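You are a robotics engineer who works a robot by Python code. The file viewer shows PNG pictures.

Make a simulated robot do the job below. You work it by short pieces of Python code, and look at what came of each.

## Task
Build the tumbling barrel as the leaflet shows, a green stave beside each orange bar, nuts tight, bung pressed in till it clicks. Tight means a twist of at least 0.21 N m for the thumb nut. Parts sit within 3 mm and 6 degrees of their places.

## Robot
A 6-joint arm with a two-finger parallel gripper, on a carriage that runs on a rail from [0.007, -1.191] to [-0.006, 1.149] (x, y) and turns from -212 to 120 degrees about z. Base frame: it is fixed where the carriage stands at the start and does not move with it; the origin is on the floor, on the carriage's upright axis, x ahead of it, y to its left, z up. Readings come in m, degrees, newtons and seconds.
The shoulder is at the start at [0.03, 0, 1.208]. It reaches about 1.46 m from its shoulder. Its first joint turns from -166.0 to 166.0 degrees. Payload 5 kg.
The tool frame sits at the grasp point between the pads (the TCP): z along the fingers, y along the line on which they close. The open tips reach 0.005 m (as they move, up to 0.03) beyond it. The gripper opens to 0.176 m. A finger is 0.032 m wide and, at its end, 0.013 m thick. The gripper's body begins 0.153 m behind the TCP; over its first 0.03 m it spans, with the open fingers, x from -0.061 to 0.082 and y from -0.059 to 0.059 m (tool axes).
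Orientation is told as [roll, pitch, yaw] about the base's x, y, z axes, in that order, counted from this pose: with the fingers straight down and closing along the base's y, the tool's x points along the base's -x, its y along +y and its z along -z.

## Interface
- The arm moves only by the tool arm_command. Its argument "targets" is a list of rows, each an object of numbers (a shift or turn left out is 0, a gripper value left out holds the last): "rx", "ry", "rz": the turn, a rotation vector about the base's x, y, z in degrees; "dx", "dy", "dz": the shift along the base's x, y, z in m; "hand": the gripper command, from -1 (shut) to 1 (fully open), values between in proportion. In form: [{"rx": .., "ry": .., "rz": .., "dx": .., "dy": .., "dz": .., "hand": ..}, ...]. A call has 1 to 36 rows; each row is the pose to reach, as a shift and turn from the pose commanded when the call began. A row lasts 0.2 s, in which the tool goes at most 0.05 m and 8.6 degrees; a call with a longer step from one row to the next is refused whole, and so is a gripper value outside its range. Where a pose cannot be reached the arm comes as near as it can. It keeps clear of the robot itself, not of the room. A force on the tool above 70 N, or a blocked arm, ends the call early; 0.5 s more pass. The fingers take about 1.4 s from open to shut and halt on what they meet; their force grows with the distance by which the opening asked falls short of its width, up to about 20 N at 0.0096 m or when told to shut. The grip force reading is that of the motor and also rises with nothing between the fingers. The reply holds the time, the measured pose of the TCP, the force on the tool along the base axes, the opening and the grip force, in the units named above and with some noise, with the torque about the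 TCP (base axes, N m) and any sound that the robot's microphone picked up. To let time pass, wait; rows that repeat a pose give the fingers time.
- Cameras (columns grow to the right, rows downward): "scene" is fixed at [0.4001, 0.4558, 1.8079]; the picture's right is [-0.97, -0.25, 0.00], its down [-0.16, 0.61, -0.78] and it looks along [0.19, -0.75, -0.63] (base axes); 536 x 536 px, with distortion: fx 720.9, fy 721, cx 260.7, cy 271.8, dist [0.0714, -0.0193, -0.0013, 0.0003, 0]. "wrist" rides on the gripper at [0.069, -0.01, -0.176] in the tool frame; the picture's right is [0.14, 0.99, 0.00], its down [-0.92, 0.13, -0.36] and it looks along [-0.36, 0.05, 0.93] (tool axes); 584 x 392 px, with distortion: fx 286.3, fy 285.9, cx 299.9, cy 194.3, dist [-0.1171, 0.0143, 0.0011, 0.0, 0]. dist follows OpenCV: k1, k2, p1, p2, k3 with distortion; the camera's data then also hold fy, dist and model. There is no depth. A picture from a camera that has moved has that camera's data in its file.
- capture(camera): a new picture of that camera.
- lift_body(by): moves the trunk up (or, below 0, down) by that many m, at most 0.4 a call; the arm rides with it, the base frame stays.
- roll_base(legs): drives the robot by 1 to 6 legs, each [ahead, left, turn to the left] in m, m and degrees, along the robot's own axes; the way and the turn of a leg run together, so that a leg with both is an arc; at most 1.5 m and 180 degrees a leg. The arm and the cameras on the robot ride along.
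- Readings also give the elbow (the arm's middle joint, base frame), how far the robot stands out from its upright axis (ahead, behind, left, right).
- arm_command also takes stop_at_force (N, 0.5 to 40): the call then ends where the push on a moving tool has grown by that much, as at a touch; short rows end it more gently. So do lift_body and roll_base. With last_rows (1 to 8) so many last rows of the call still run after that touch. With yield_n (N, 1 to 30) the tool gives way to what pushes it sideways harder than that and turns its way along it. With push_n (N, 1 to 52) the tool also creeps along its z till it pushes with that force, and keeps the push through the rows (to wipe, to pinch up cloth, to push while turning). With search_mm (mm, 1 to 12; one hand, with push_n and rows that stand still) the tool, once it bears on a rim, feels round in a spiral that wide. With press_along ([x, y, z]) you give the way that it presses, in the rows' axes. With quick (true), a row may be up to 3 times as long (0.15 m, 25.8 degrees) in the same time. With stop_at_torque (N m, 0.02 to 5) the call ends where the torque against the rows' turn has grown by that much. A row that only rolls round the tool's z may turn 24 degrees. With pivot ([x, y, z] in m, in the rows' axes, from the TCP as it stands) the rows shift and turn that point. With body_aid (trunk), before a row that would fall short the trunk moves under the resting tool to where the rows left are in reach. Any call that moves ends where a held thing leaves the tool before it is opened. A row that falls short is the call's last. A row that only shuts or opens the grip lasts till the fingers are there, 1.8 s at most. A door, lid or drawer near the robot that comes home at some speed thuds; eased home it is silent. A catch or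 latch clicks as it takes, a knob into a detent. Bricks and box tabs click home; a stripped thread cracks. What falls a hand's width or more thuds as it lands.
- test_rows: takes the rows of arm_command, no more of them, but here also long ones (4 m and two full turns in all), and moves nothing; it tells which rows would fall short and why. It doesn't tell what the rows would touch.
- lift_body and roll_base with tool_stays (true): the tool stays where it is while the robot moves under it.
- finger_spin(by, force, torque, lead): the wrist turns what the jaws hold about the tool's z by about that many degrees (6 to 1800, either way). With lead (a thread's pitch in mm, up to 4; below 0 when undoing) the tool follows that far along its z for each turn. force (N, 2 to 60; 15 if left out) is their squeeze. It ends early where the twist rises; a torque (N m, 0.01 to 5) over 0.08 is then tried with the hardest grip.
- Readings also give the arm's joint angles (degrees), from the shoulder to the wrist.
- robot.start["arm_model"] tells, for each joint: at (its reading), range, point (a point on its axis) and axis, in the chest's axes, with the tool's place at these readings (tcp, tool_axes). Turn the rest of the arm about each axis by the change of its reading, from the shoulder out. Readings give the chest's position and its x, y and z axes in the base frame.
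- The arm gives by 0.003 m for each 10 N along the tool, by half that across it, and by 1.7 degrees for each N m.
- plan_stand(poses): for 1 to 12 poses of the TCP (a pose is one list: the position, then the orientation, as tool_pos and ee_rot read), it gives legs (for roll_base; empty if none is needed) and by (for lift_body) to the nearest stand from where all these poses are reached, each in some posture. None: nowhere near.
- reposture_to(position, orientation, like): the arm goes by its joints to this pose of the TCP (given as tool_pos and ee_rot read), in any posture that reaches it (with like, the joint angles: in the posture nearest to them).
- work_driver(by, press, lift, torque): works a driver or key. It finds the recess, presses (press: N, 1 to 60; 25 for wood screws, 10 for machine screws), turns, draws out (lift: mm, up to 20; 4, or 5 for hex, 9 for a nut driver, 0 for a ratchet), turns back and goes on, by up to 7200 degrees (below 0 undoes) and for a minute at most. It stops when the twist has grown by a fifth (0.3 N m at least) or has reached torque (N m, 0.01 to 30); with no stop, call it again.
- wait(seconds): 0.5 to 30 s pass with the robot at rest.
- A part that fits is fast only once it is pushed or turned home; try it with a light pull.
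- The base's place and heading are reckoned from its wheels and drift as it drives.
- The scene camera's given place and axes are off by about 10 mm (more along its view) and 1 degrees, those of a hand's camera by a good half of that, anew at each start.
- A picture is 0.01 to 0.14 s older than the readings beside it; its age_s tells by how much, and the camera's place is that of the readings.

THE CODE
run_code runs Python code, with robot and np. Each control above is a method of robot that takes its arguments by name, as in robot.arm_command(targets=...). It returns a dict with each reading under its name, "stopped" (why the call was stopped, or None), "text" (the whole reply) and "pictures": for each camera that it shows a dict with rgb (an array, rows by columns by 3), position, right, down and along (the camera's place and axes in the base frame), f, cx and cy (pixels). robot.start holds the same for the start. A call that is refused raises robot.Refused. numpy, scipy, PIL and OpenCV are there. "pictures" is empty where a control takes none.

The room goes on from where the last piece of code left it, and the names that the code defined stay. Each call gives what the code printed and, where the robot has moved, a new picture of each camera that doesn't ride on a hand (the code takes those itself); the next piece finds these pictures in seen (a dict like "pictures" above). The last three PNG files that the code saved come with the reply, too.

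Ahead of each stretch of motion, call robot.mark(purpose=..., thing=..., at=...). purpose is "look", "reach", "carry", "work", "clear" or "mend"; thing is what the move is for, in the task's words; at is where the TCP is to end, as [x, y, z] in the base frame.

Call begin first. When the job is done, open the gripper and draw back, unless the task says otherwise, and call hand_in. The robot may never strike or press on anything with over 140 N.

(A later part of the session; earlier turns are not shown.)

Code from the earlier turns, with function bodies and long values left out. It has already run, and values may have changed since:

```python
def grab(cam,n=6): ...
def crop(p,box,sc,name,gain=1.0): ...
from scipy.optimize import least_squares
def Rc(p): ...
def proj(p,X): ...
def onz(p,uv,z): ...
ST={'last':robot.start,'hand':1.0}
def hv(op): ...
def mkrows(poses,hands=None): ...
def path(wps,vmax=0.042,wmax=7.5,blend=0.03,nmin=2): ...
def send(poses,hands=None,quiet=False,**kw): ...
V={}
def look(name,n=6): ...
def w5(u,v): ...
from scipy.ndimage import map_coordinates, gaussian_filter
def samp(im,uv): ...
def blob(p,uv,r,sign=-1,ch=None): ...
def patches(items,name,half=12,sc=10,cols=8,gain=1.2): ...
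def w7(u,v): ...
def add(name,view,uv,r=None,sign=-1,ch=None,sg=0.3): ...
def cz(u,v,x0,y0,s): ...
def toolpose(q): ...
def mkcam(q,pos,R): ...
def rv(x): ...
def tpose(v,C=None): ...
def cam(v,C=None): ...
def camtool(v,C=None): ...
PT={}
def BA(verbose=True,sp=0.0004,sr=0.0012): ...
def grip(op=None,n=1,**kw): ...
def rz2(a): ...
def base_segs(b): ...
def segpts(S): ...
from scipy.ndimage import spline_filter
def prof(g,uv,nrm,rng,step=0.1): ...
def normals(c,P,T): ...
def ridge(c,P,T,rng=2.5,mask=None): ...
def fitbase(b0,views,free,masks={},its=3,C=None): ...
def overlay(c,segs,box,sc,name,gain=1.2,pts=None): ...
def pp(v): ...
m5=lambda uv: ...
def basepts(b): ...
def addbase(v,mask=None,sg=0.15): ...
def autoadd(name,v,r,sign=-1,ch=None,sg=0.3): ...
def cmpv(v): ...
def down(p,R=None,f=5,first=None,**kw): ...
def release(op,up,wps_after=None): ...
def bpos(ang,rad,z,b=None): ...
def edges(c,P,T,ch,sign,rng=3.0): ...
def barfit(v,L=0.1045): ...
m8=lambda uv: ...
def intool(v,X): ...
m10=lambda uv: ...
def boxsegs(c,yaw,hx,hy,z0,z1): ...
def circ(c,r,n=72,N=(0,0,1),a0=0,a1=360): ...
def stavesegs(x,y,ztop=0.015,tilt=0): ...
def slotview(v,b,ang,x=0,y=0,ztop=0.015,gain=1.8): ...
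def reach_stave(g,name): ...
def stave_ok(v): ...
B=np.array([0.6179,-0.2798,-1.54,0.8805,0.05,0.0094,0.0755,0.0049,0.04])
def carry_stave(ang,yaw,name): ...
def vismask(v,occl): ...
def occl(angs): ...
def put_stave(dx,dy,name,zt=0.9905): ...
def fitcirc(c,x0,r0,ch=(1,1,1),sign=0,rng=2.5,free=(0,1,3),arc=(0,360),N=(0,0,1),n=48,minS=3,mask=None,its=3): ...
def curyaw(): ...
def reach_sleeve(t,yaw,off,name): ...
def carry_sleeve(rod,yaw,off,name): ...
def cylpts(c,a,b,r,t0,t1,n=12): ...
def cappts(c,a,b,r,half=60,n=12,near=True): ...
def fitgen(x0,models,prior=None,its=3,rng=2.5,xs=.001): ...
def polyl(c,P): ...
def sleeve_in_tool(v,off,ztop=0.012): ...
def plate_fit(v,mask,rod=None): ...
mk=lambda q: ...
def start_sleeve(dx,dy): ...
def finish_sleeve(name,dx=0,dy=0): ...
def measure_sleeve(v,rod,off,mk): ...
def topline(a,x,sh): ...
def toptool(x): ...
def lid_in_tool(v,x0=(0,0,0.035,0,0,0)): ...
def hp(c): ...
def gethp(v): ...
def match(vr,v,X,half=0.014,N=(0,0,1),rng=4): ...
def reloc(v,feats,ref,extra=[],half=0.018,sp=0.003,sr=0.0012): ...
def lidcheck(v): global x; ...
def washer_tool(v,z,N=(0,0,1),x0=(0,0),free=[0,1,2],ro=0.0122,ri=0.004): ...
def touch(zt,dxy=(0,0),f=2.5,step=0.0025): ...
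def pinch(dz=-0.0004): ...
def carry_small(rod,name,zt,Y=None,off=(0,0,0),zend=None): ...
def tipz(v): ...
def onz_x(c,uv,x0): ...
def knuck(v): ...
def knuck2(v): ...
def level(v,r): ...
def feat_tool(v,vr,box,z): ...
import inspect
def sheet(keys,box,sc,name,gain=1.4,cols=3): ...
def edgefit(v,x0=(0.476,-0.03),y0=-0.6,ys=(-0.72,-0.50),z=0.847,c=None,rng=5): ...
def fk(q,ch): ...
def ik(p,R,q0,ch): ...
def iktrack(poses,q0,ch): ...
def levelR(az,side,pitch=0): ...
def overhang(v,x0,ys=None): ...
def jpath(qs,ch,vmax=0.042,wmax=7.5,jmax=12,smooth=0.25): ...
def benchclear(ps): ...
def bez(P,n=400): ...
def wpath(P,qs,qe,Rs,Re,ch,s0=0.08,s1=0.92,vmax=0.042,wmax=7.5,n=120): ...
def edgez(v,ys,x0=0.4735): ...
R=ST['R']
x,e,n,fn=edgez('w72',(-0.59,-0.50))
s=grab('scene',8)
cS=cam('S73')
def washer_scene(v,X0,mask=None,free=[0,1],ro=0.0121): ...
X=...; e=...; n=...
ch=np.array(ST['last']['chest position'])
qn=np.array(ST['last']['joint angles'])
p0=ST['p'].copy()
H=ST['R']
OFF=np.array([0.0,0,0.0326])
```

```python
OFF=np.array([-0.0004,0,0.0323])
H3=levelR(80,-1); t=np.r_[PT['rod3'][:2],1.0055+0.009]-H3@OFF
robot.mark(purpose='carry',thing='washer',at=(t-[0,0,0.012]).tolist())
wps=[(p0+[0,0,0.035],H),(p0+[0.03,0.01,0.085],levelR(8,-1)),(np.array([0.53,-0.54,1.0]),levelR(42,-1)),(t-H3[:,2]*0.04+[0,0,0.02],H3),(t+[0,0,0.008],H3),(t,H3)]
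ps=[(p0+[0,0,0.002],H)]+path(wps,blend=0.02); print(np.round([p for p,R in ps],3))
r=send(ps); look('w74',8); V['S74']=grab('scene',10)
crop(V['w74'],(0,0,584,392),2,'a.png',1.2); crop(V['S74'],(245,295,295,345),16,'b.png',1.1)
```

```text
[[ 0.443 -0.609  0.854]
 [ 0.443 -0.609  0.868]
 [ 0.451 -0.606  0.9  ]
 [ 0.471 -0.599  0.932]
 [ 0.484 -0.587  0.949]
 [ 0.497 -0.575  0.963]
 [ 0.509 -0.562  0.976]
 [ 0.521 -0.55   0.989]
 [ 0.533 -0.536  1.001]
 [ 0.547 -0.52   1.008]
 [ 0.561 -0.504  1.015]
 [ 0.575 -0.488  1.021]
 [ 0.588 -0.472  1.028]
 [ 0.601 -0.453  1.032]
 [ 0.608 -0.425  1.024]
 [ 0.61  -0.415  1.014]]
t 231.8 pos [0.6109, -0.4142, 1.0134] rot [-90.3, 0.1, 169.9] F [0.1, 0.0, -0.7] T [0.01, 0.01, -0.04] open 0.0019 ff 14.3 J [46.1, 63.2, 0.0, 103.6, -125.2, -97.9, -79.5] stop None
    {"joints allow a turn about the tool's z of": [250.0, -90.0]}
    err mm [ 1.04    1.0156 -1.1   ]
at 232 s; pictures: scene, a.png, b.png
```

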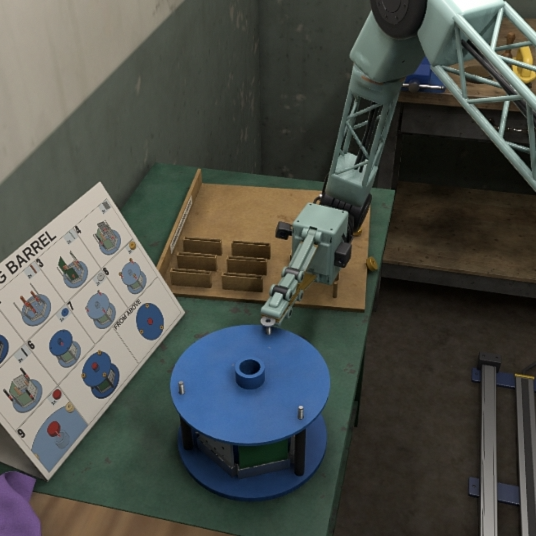

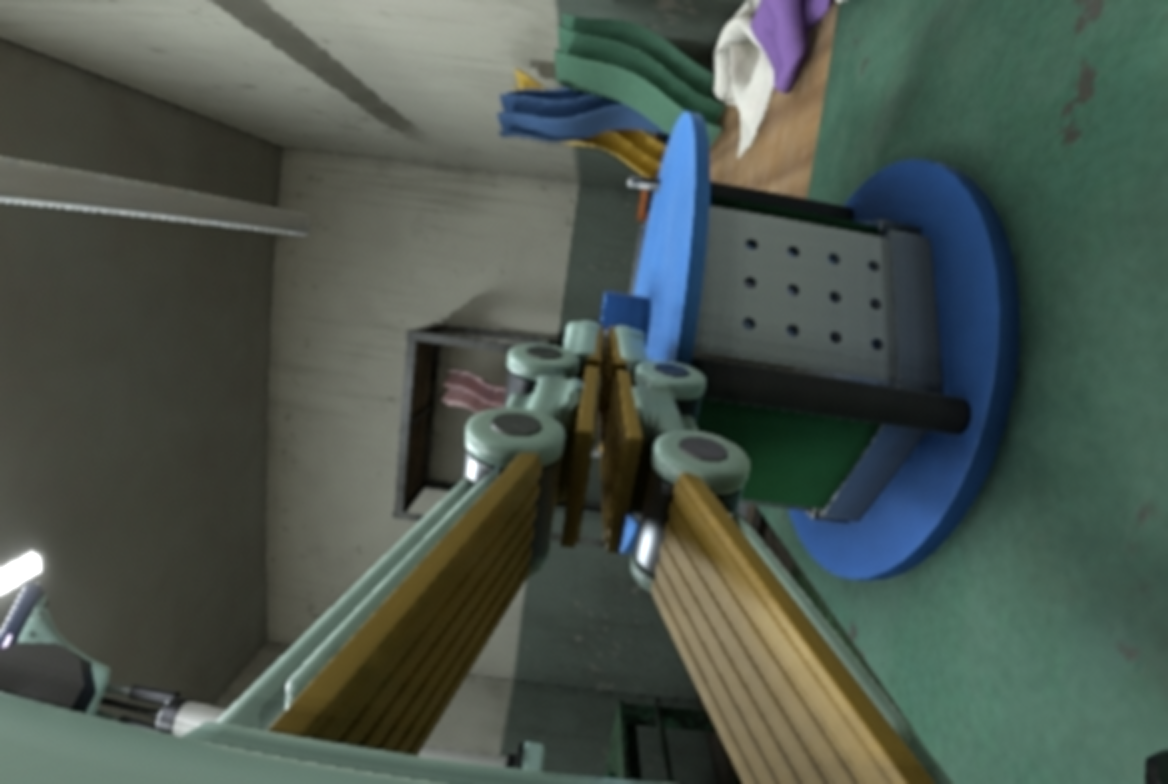

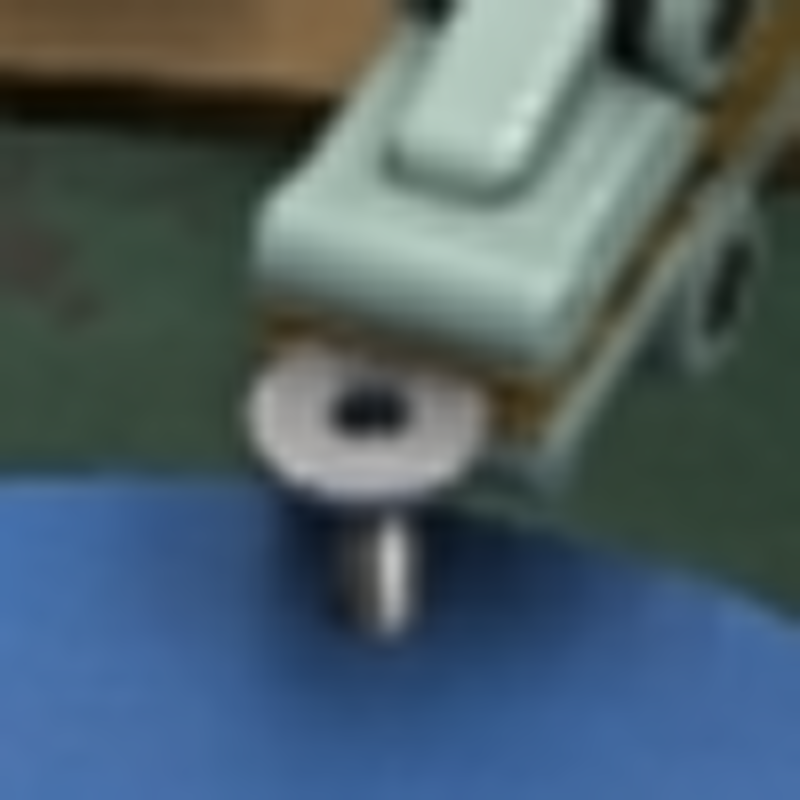

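```python
def centroid(v,uv,rad,dark=True,ch=(1,1,1),lo=0.3):
    g=V[v]['f32']@np.array(ch,float); uv=np.array(uv,float)
    for it in range(5):
        xs,ys=np.meshgrid(np.arange(-rad[0],rad[0]+.01,.1),np.arange(-rad[1],rad[1]+.01,.1)); m=(xs/rad[0])**2+(ys/rad[1])**2<=1
        a=map_coordinates(g,[uv[1]+ys[m],uv[0]+xs[m]],order=3); a=-a if dark else a
        w=np.clip(a-(a.max()-(a.max()-a.min())*0.5),0,None); uv=uv+[(w*xs[m]).sum()/w.sum(),(w*ys[m]).sum()/w.sum()]
    return uv
def lidz(v,rod,span=35,R0=0.125):
    c=cam(v); a0=np.degrees(np.arctan2(*(PT[rod][:2]-np.array(B[:2]))[::-1])); tp,tR=tpose(v)
    u=np.degrees(np.arctan2(*(np.array(c['position'])[:2]-np.array(B[:2]))[::-1]))
    a1,a2=sorted([a0+np.sign((u-a0+180)%360-180)*12,a0+np.sign((u-a0+180)%360-180)*(12+span)])
    fn=lambda x:circ([B[0],B[1],x[0]],R0,40,(0,0,1),a1,a2)
    return fitgen(np.array([0.985]),[(c,fn,(1,1,1),0,10)],rng=3,its=4),fn
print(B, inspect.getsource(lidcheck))
(x,e,n),fn=lidz('w74','rod3'); print(x,e,n,tpose('w74')[0])
overlay(cam('w74'),[fn(x)[0],circ([B[0],B[1],0.985],0.125)[0],circ([B[0],B[1],1.010],0.0219)[0]],(280,40,380,200),6,'a.png',1.2,pts=np.array([PT['rod1'],PT['rod2'],PT['rod3']]))
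uh=centroid('S74',(267.8,320.2),(4,2.6)); ur=centroid('S73',(268.2,323),(3,2),dark=False); print(uh,ur,centroid('S73',(367.6,317.3),(4,2.6)),proj(cam('S73'),[0.4753,-0.6082,0.849]))
```

```text
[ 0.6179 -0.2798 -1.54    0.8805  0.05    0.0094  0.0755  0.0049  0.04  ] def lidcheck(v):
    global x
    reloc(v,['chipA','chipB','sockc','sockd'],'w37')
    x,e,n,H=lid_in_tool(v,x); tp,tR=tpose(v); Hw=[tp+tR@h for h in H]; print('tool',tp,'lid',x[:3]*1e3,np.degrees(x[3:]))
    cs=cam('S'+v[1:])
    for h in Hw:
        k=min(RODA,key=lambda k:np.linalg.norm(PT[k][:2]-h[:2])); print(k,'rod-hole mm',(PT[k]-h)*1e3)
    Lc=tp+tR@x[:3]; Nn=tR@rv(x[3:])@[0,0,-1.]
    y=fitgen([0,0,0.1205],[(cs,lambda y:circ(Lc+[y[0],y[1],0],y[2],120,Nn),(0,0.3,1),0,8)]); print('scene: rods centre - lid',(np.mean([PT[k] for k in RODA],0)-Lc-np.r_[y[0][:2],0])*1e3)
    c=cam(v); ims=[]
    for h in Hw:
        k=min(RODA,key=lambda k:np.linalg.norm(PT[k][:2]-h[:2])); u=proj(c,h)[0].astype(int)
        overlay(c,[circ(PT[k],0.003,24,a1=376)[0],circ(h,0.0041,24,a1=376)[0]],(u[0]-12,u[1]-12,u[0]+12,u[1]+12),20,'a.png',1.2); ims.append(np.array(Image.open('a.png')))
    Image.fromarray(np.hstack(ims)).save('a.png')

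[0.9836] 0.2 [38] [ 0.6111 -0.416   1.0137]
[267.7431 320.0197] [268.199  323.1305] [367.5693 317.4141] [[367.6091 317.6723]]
at 232 s; pictures: a.png
```

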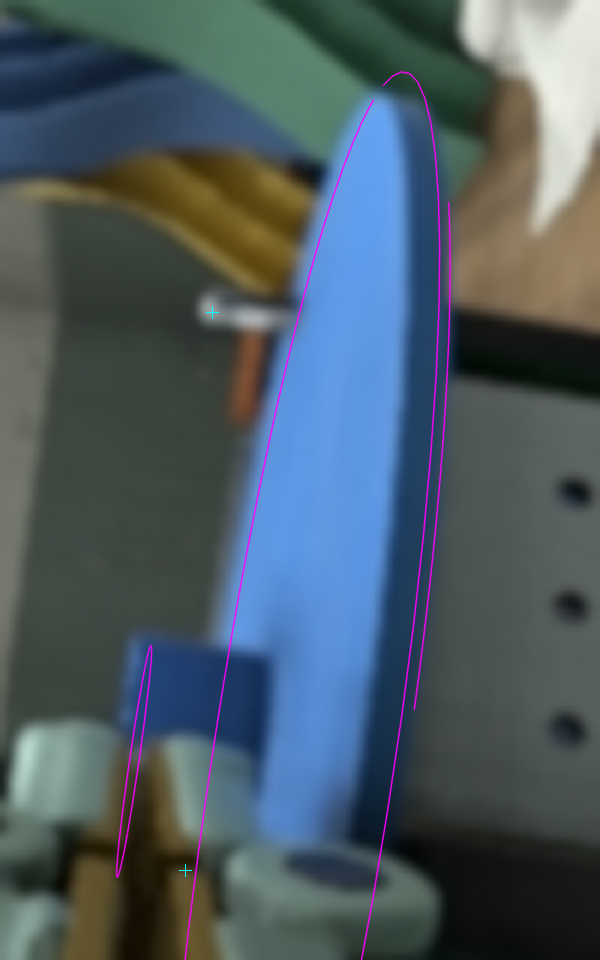

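```python
def lidfit(v,a1,a2,dz0=0.002,far=None):
    c=cam(v); tp,tR=tpose(v); Bc=np.array([B[0],B[1],0.985])
    def mk(a,b):
        def fn(x):
            P,T=circ(Bc,0.1205,50,(0,0,1),a,b); return (P-tp)@rv(x[3:]).T+tp+x[:3],T
        return fn
    ms=[(c,mk(a1,a2),(0,0.5,1),0,10)]
    if far: ms.append((c,mk(*far),(-1,0,1),0,6))
    x,e,n=fitgen(np.array([0,0,dz0,0,0,0.]),ms,prior=lambda y:np.r_[y[:2]/0.0015,y[3:]/0.002]*0.5,rng=2.0,its=4)
    return x,e,n,mk(0,360)
x,e,n,fn=lidfit('w74',-80,10,far=(30,60)); print(x[:3]*1e3,np.degrees(x[3:]),e,n)
overlay(cam('w74'),[fn(x)[0],circ([B[0],B[1],1.010]+x[:3],0.0219)[0]],(280,40,380,200),6,'a.png',1.2,pts=np.array([PT['rod1'],PT['rod2'],PT['rod3']])+x[:3])
tp,tR=tpose('w74'); zw=(tp+tR@OFF)[2]-x[2]; cS=cam('S74')
Xw=onz(cS,uh+[0,0.0],zw)[0]; Xr=onz(cS,ur,1.0055)[0]; print('zw',zw,'washer',Xw,'rod',Xr,'rod-washer mm',(Xr-Xw)*1e3,'kin',tp+tR@OFF-x[:3])
print(washer_scene('S74',[Xw[0],Xw[1],zw],mask=lambda q:q[:,1]>318.5))
```

```text
[ 0.6914 -0.1354  3.2743] [ 0.0615  0.0935 -0.0077] 0.11 [50, 44]
zw 1.010512386067053 washer [ 0.6162 -0.3851  1.0105] rod [ 0.6151 -0.3834  1.0055] rod-washer mm [-1.1076  1.6536 -5.0124] kin [ 0.6157 -0.384   1.0105]
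(array([ 0.6162, -0.384 ,  1.0105]), 0.11, [31])
at 232 s; pictures: a.png
```

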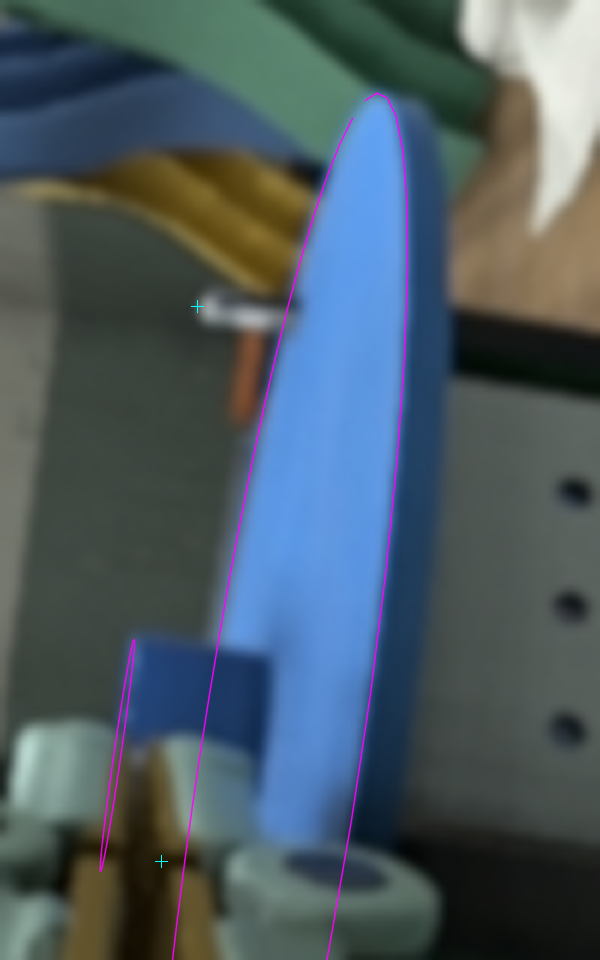

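```python
R=ST['R']; p0=ST['p'].copy()
r=send([(p0+[-0.0007,0.0007,-0.001],R),(p0+[-0.0011,0.0012,-0.0023],R)])
def hover3(k,rod_uv,guess,a=(-80,10),far=(30,60),OFF=OFF):
    look('w'+k,8); V['S'+k]=grab('scene',10); x,e,n,fn=lidfit('w'+k,*a,dz0=0.003,far=far); tp,tR=tpose('w'+k); zw=(tp+tR@OFF)[2]-x[2]; cS=cam('S'+k)
    uh=centroid('S'+k,guess,(4,2.6)); Xw=onz(cS,uh,zw)[0]; Xr=onz(cS,rod_uv,1.0055)[0]
    print('fit',x[:3]*1e3,e,n,'uh',uh,'rod-washer mm: hole',(Xr-Xw)*1e3,'kin',(Xr-(tp+tR@OFF-x[:3]))*1e3)
    u=np.round(rod_uv).astype(int); crop(V['S'+k],(u[0]-22,u[1]-22,u[0]+22,u[1]+22),18,'b.png',1.1); return Xw,Xr,uh
Xw,Xr,uh=hover3('75',ur,(268.1,321.5)); print(washer_scene('S75',Xw,mask=lambda q:q[:,1]>uh[1]-1.5))
```

```text
t 232.6 pos [0.6083, -0.4139, 1.011] rot [-90.2, 0.1, 169.9] F [-0.2, -0.2, 0.2] T [-0.01, 0.03, 0.02] open 0.0019 ff 13.7 J [46.1, 63.4, 0.0, 103.8, -125.3, -97.7, -79.7] stop None
    {"joints allow a turn about the tool's z of": [250.0, -90.0]}
    err mm [-0.46    0.1156 -1.2   ]
fit [-0.1576  0.0121  3.9265] 0.1 [50, 45] uh [268.6499 321.3735] rod-washer mm: hole [ 0.4041  1.4738 -2.5716] kin [ 0.3275 -0.376  -2.5716]
(array([ 0.6148, -0.3821,  1.0081]), 0.19, [35])
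at 233 s; pictures: scene, b.png
```

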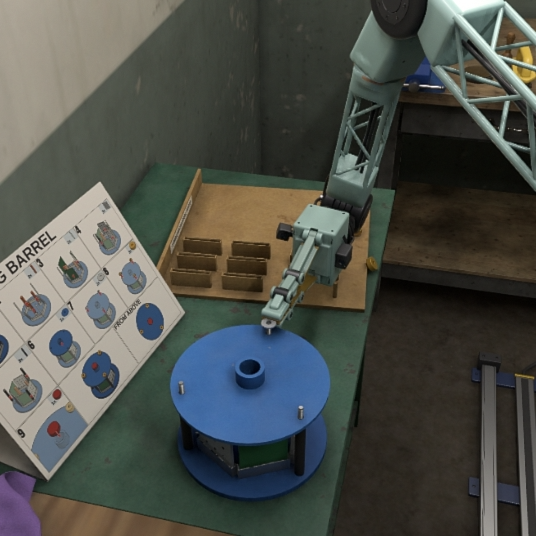

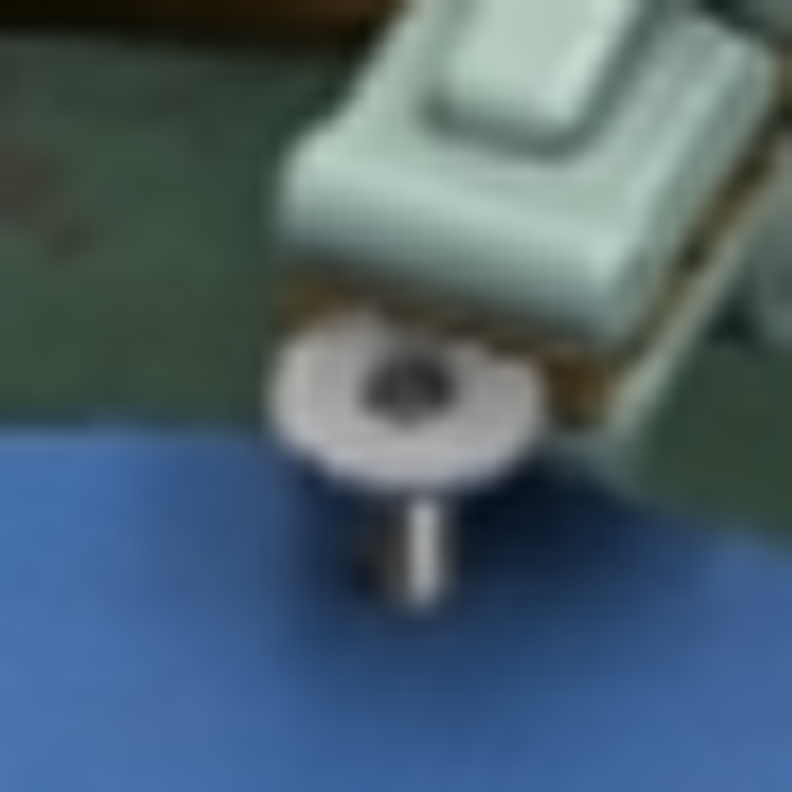

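```python
R=ST['R']; p0=ST['p'].copy()
r=send([(p0+[0.0003,0,-0.001*(i+1)],R) for i in range(7)],stop_at_force=2.2)
Xw,Xr,uh=hover3('76',ur,(268.3,324)); print(washer_scene('S76',[0.615,-0.383,Xw[2]],mask=lambda q:q[:,1]>323))
```

```text
t 234.1 pos [0.6096, -0.4139, 1.0086] rot [-90.1, 0.2, 170.0] F [-0.1, -1.0, -0.3] T [0.02, 0.0, -0.01] open 0.0019 ff 13.9 J [46.1, 63.5, 0.0, 103.8, -125.3, -97.5, -79.8] stop stopped in row 5: the force on the tool changed by as much as was asked; the commanded pose now lies on the row's line, as far along as the tool got
    {"joints allow a turn about the tool's z of": [250.0, -90.0], 'stopped in row 5': "the force on the tool changed by as much as was asked; the commanded pose now lies on the row's line, as far along as the tool got"}
    err mm [0. 0. 0.]
fit [-0.9429  0.081   3.6528] 0.1 [50, 50] uh [268.6063 322.8238] rod-washer mm: hole [ 0.4912  0.7298 -0.1172] kin [ 0.5539 -1.1735 -0.1172]
(array([ 0.6147, -0.3825,  1.0056]), 0.11, [25])
at 234 s; pictures: scene, b.png
```

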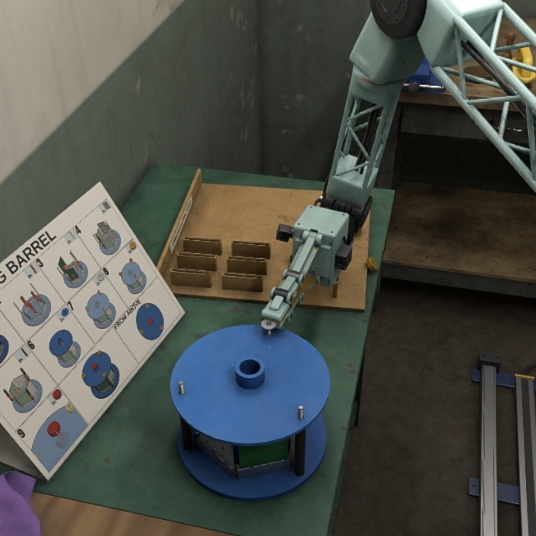

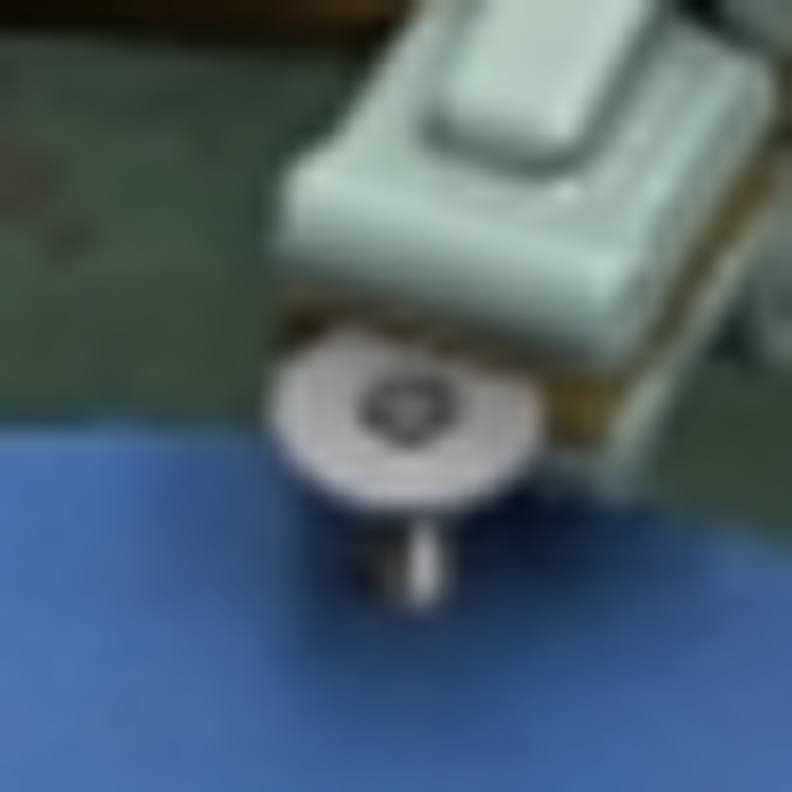

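```python
R=ST['R']; p0=ST['p'].copy()
r=send([(p0+[0.0005,0,-0.0003],R)]+[(p0+[0.0006,0,-0.001*(i+1)],R) for i in range(5)],stop_at_force=4)
Xw,Xr,uh=hover3('77',ur,(268.3,325)); print(washer_scene('S77',[0.615,-0.383,Xw[2]],mask=lambda q:q[:,1]>325))
```

```text
t 235.3 pos [0.6096, -0.4138, 1.0084] rot [-90.1, 0.2, 170.0] F [-0.3, -0.3, 0.6] T [-0.01, -0.01, -0.01] open 0.0019 ff 14.0 J [46.1, 63.5, 0.0, 103.8, -125.3, -97.5, -79.8] stop stopped in row 4: the force on the tool changed by as much as was asked; the commanded pose now lies on the row's line, as far along as the tool got
    {"joints allow a turn about the tool's z of": [250.0, -90.0], 'stopped in row 4': "the force on the tool changed by as much as was asked; the commanded pose now lies on the row's line, as far along as the tool got"}
    err mm [0. 0. 0.]
fit [-1.0547  0.1686  3.6041] 0.1 [50, 47] uh [268.5859 322.6786] rod-washer mm: hole [0.3419 1.1901 0.0106] kin [ 0.4256 -1.1847  0.0106]
(array([ 0.6145, -0.3833,  1.0055]), 0.1, [18])
at 235 s; pictures: scene, b.png
```

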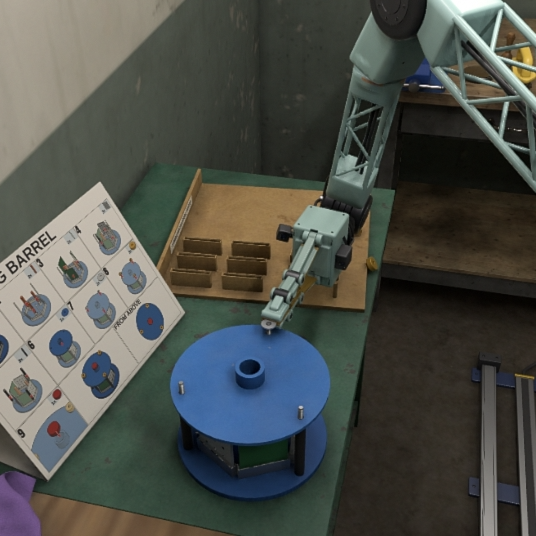

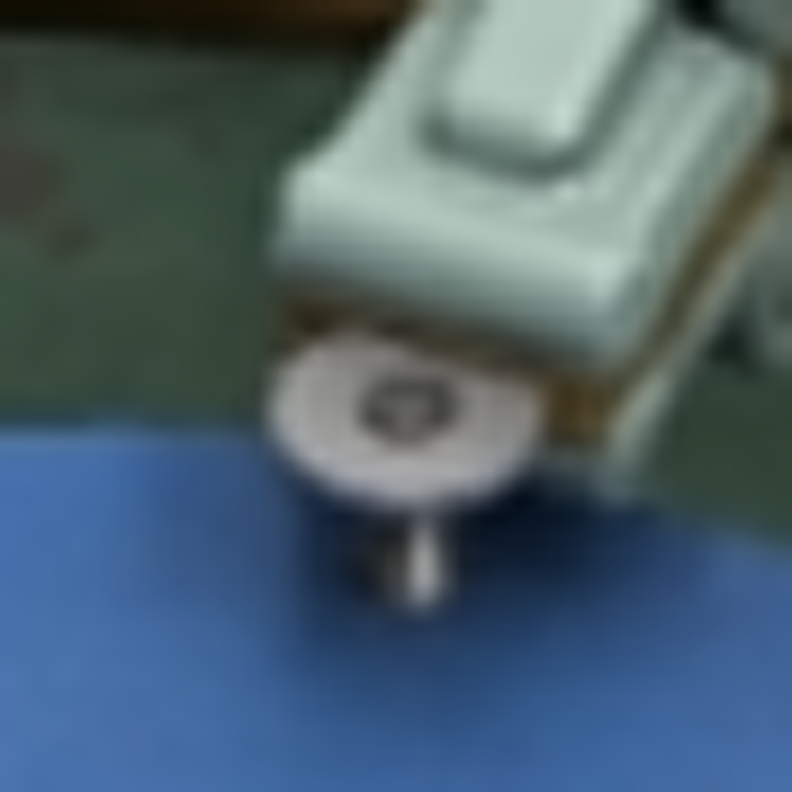

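```python
def shiftfit(a,b,cx,cy,hx,hy,d0,mask=None):
    xs,ys=np.meshgrid(np.arange(-hx,hx+.01,.5),np.arange(-hy,hy+.01,.5)); xs=xs.ravel()+cx; ys=ys.ravel()+cy
    if mask is not None: k=mask(xs,ys); xs=xs[k]; ys=ys[k]
    A=np.concatenate([map_coordinates(V[a]['f32'][...,c],[ys,xs],order=3) for c in range(3)]); Bs=[spline_filter(V[b]['f32'][...,c].astype(float)) for c in range(3)]
    f=lambda d:np.concatenate([map_coordinates(Bs[c],[ys+d[1],xs+d[0]],order=3,prefilter=False) for c in range(3)])*d[2]+d[3]-A
    s=least_squares(f,[d0[0],d0[1],1,0],loss='soft_l1',f_scale=4); return s.x[:2],np.median(np.abs(s.fun))
u74=np.array([267.7431,320.0197])
for k,d0 in [('75',(0.8,1.5)),('76',(0.8,2.7)),('77',(0.8,2.7))]:
    d,e=shiftfit('S74','S'+k,272,307,9,8,d0); print(k,d,e,'hole',u74+d,'rod',ur)
c=cam('S77'); J=np.array([proj(c,PT['rod3']+np.eye(3)[i]*1e-3)[0]-proj(c,PT['rod3'])[0] for i in range(3)]).T; print(J)
sheet(['S73','S74','S76','S77'],(256,310,282,338),17,'a.png',1.2,cols=4)
```

```text
75 [0.7082 1.9075] 1.6803954774755852 hole [268.4513 321.9272] rod [268.199  323.1305]
76 [0.6672 3.0327] 2.196769169536566 hole [268.4103 323.0524] rod [268.199  323.1305]
77 [0.6395 3.1291] 2.0499819579614496 hole [268.3826 323.1488] rod [268.199  323.1305]
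[[-0.6065 -0.1511 -0.0066]
 [-0.0982  0.4126 -0.4623]]
at 235 s; pictures: a.png
```

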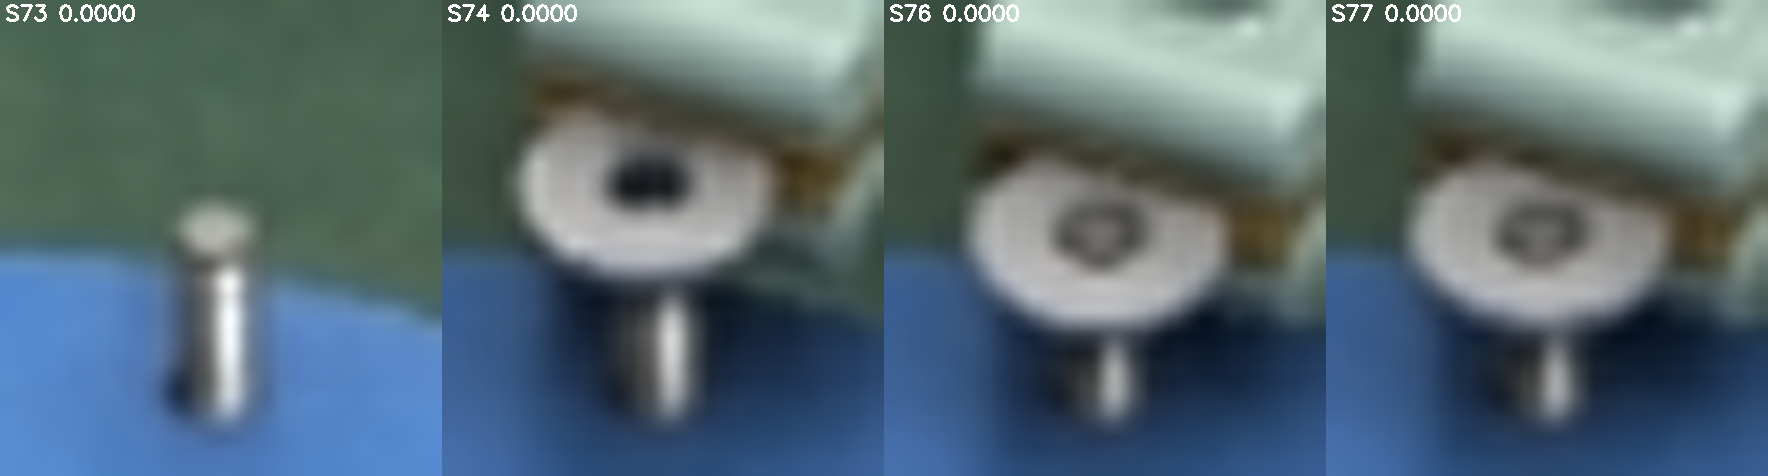

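```python
R=ST['R']; p0=ST['p'].copy()
offs=[(0.3,-0.2),(0.8,-0.6),(0.4,-1.1),(-0.3,-1.0),(-0.5,-0.2),(0,0.6),(0.8,0.6),(0.9,0),(0.4,-0.2),(0.3,-0.2)]
r=send([(p0+np.r_[o,0]*1e-3,R) for o in offs],push_n=2.5,press_along=[0,0,-1])
Xw,Xr,uh=hover3('78',ur,(268.3,325)); d,e=shiftfit('S74','S78',272,307,9,8,(0.7,3+(1.0084-r['tool_pos'][2])*460)); print(d,e,u74+d)
```

```text
t 237.8 pos [0.6112, -0.4118, 1.0083] rot [-90.2, 0.1, 170.1] F [0.4, 0.6, 3.3] T [0.12, -0.04, 0.04] open 0.0019 ff 13.8 J [46.1, 63.6, 0.0, 103.6, -125.2, -97.7, -79.7] stop None
    {"joints allow a turn about the tool's z of": [250.0, -90.0]}
    err mm [0. 0. 0.]
fit [-0.1391 -0.0532  3.5297] 0.09 [50, 48] uh [266.8167 322.7689] rod-washer mm: hole [-2.3562  0.306  -0.009 ] kin [-1.1357 -1.4741 -0.009 ]
[-0.2276  2.9655] 2.178780860692072 [267.5155 322.9852]
at 238 s; pictures: scene, b.png
```

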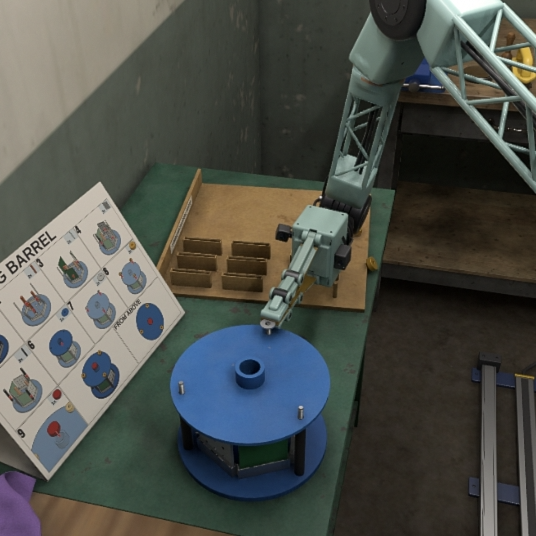

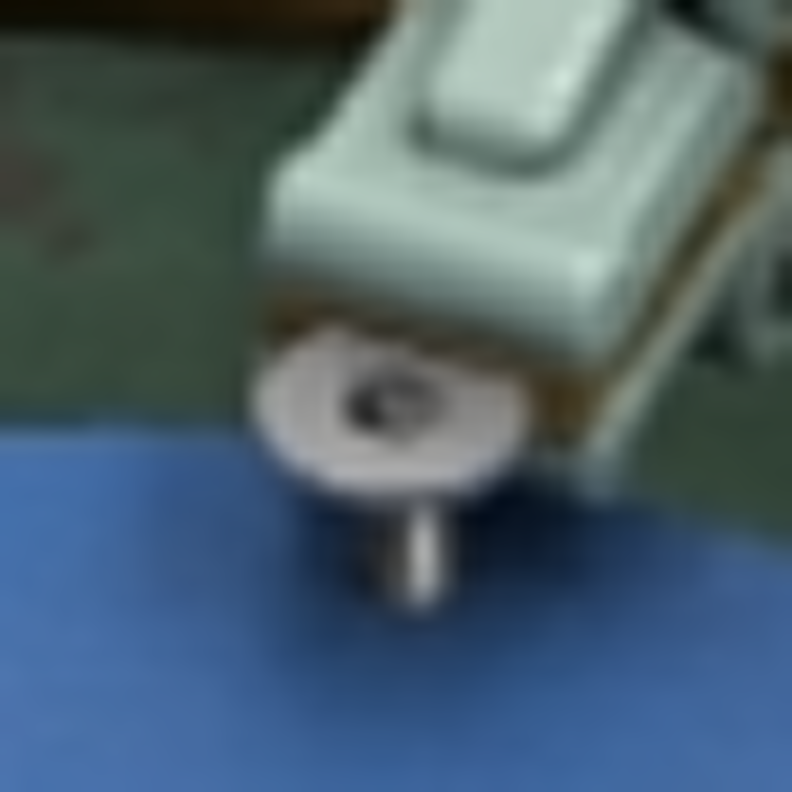

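```python
R=ST['R']; p0=ST['p'].copy()
r=send([(p0+[0,0,0.0008],R),(p0+[-0.0005,-0.0011,0.0012],R),(p0+[-0.0009,-0.0021,0.0012],R)])
Xw,Xr,uh=hover3('79',ur,(268.3,322)); d,e=shiftfit('S78','S79',272,310,9,8,(0.7,-1)); print(d,e)
sheet(['S76','S78','S79'],(256,310,282,338),20,'a.png',1.2,cols=3)
```

```text
t 238.6 pos [0.6092, -0.4153, 1.0101] rot [-90.1, 0.2, 169.9] F [-0.2, 0.0, 0.2] T [-0.03, -0.01, 0.01] open 0.0019 ff 13.9 J [46.2, 63.5, 0.0, 103.5, -125.4, -97.7, -79.6] stop None
    {"joints allow a turn about the tool's z of": [250.0, -90.0]}
    err mm [-1.1 -1.4  0.6]
fit [ 0.2755 -0.178   2.9177] 0.1 [50, 47] uh [268.7326 320.3709] rod-washer mm: hole [-0.5516  5.7928 -0.7074] kin [-0.2049  1.5165 -0.7074]
[ 0.7563 -1.0806] 2.1021661360155726
at 239 s; pictures: scene, b.png, a.png
```

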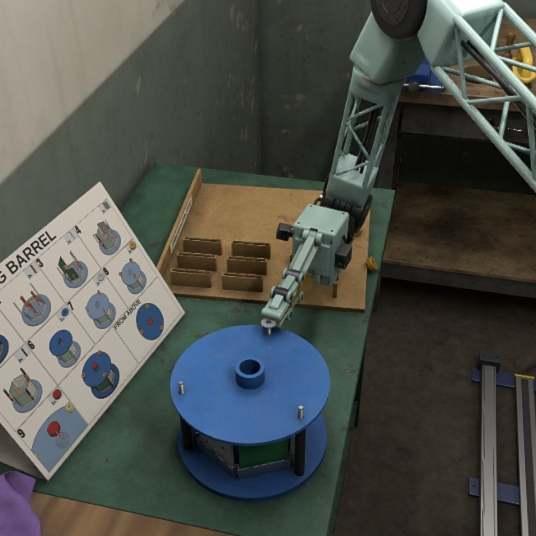

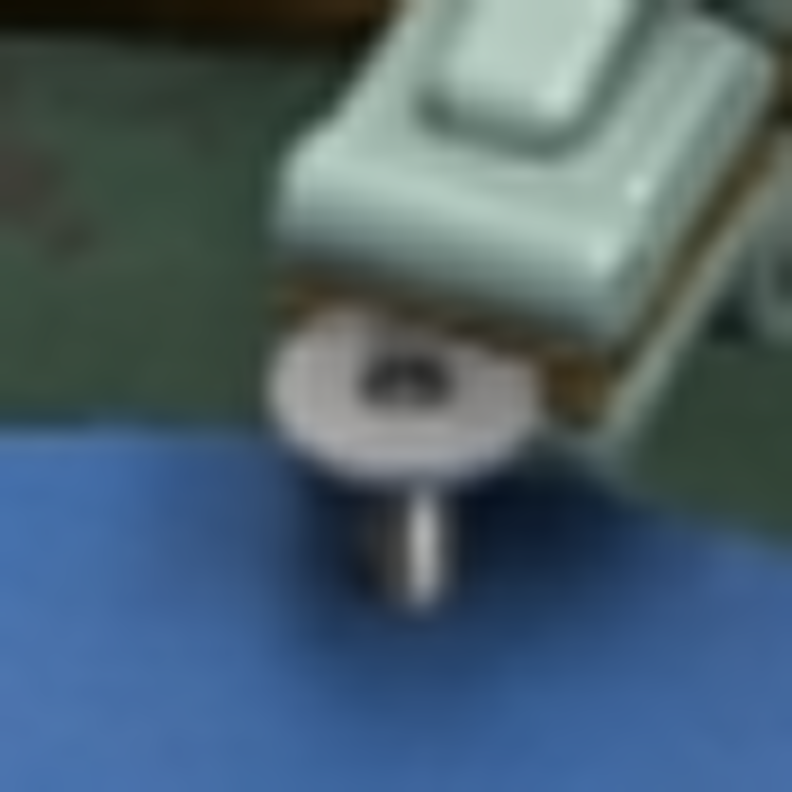

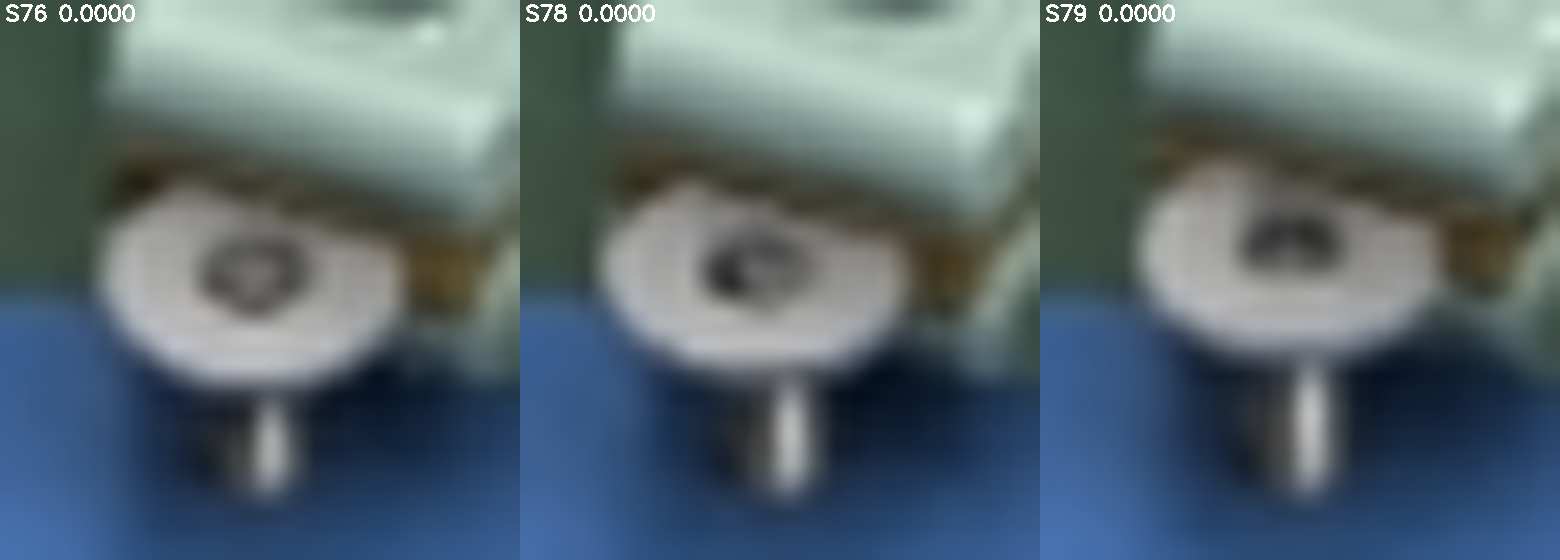

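```python
R=ST['R']; p0=ST['p'].copy()
r=send([(p0+[0,0,-0.001*(i+1)],R) for i in range(7)],stop_at_force=3)
Xw,Xr,uh=hover3('80',ur,(268.3,324)); d,e=shiftfit('S78','S80',272,310,9,8,(0.7,-0.7+(1.0084-r['tool_pos'][2])*460)); print(d,e)
```

```text
t 240.3 pos [0.6092, -0.4158, 1.0014] rot [-90.1, 0.2, 169.9] F [-0.9, -0.5, -0.3] T [-0.01, 0.0, 0.04] open 0.0019 ff 13.7 J [46.2, 64.2, 0.0, 103.2, -125.4, -97.5, -79.9] stop None
    {"joints allow a turn about the tool's z of": [250.0, -90.0]}
    err mm [-1.1 -1.9 -1.1]
fit [-0.3363  0.0113  2.3936] 0.1 [50, 50] uh [270.5186 323.1981] rod-washer mm: hole [1.9735 7.2801 6.2241] kin [-0.5124  1.8862  6.2241]
[0.8714 2.0045] 2.1833126876246354
at 240 s; pictures: scene, b.png
```

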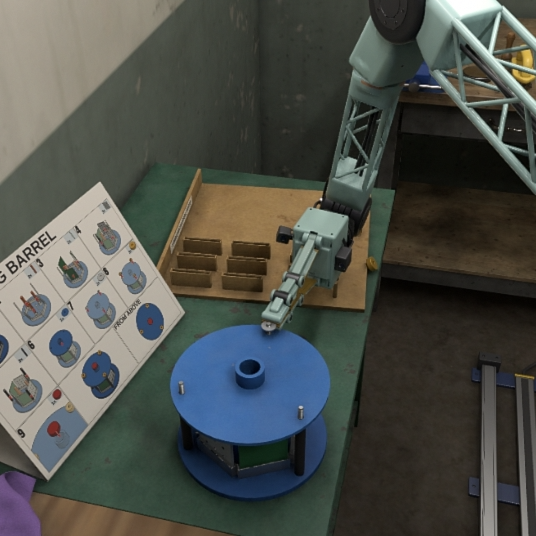

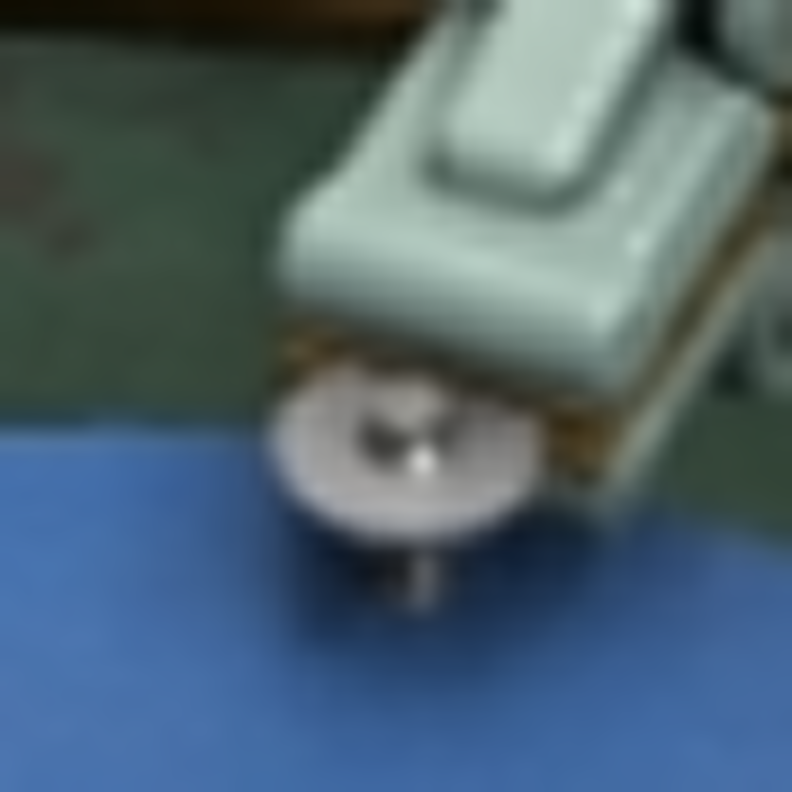

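```python
R=ST['R']; p0=ST['p'].copy(); ez=R[:,2]
robot.mark(purpose='clear',thing='washer',at=(p0-ez*0.035+[0,0,0.004]).tolist())
r=send([(p0+[0,0,0.0012],R),(p0+[0,0,0.0022],R),(p0+[0,0,0.0024]-ez*0.001,R),(p0+[0,0,0.0024]-ez*0.002,R),(p0+[0,0,0.0026]-ez*0.006,R),(p0+[0,0,0.003]-ez*0.016,R),(p0+[0,0,0.005]-ez*0.035,R)],[None]+[hv(0.0055)]*6)
look('w81',8); V['S81']=grab('scene',10); crop(V['S81'],(246,301,290,345),18,'b.png',1.1); crop(V['w81'],(270,120,350,200),10,'a.png',1.3)
```

```text
t 242.2 pos [0.6039, -0.4493, 1.0057] rot [-90.1, 0.2, 170.0] F [-0.3, 0.0, -0.5] T [0.02, -0.03, -0.01] open 0.0047 ff 0.0 J [48.3, 64.4, 0.0, 100.4, -127.1, -99.4, -78.0] stop None
    {"joints allow a turn about the tool's z of": [250.0, -90.0]}
    err mm [-0.3223 -0.9317 -1.8   ]
at 242 s; pictures: scene, b.png, a.png
```

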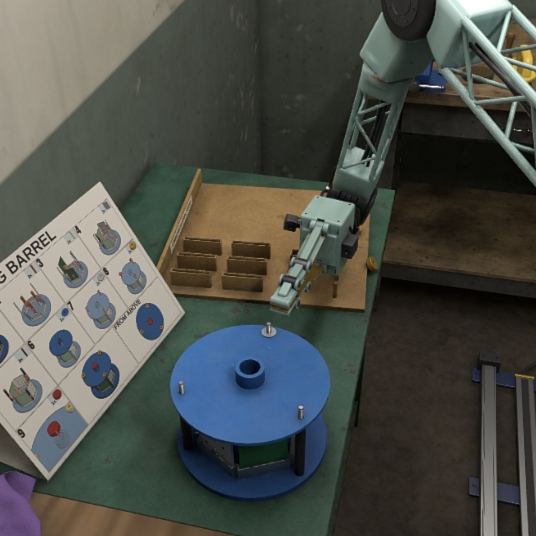

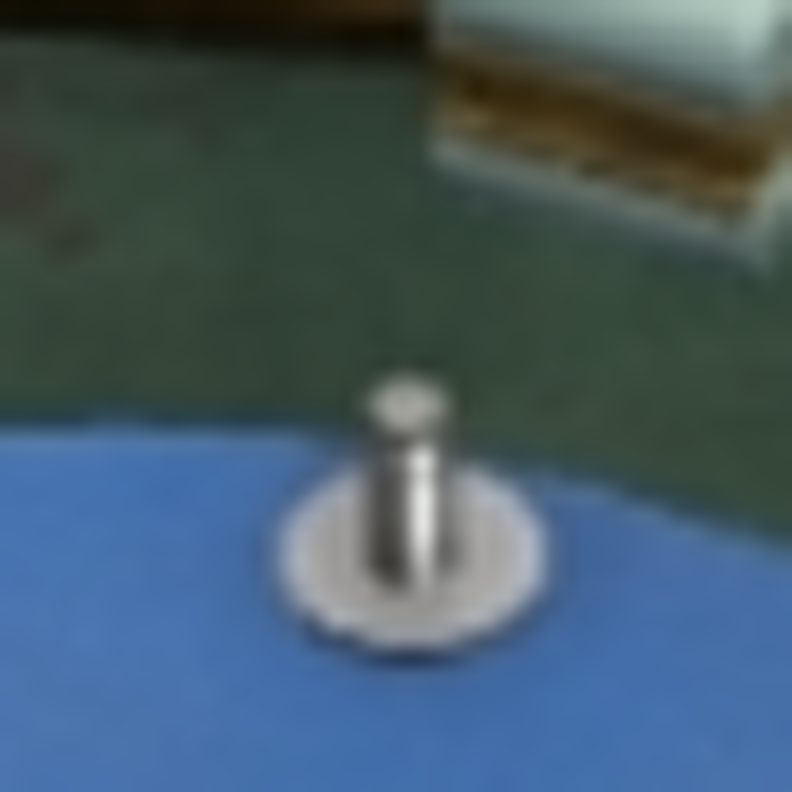

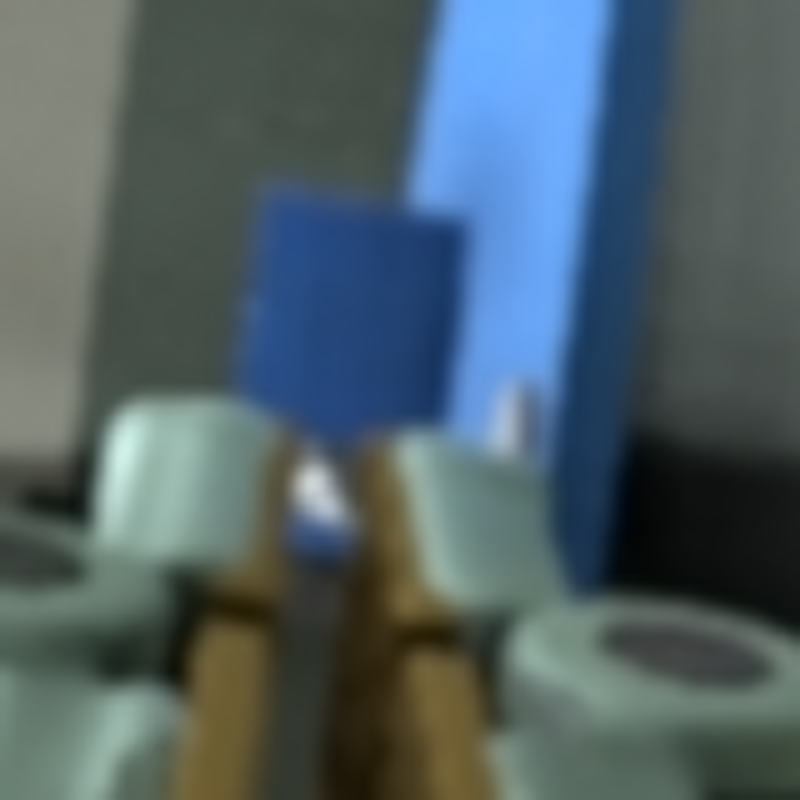

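```python
W2=np.array([0.5937,-0.810,0.8636])
ims=[]
for k in V:
    if not k.startswith('w'): continue
    c=cam(k); d=W2-np.array(c['position']); 
    if d@np.array(c['along'])<0.6*np.linalg.norm(d): continue
    u=proj(c,W2)[0]
    if 20<u[0]<564 and 20<u[1]<330: print(k,np.round(u),round(np.linalg.norm(d),3),np.round(d/np.linalg.norm(d),2))
print([k for k in V if k[0]=='S'])
sheet(['S0','S73'],(300,175,390,315),8,'a.png',1.2,cols=2)
```

```text
w0 [224. 239.] 0.565 [ 0.52 -0.19 -0.83]
w2 [159.  76.] 0.376 [ 0.07 -0.43 -0.9 ]
w3 [125.  75.] 0.316 [ 0.08 -0.51 -0.86]
w4 [126.  76.] 0.317 [ 0.09 -0.51 -0.86]
w7 [182.  78.] 0.291 [ 0.06 -0.36 -0.93]
w9 [242.  88.] 0.277 [ 0.06 -0.19 -0.98]
w12 [ 42. 273.] 0.605 [ 0.13 -0.82 -0.56]
w25 [220.  58.] 0.314 [ 0.21 -0.17 -0.96]
w27 [242. 182.] 0.322 [ 0.34 -0.15 -0.93]
w28 [ 64. 277.] 0.78 [ 0.17 -0.79 -0.58]
w29 [ 61. 277.] 0.773 [ 0.17 -0.8  -0.58]
w33 [305. 321.] 0.565 [ 0.1  -0.71 -0.7 ]
['S0', 'S1', 'S2', 'S5', 'S11', 'S12', 'S17', 'S23', 'S24', 'Sx', 'S26', 'S28', 'S29', 'S36', 'S37', 'S38', 'S39', 'S40', 'S41', 'S59', 'S70', 'S71', 'S72', 'S73', 'S74', 'S75', 'S76', 'S77', 'S78', 'S79', 'S80', 'S81']
at 242 s; pictures: a.png
```

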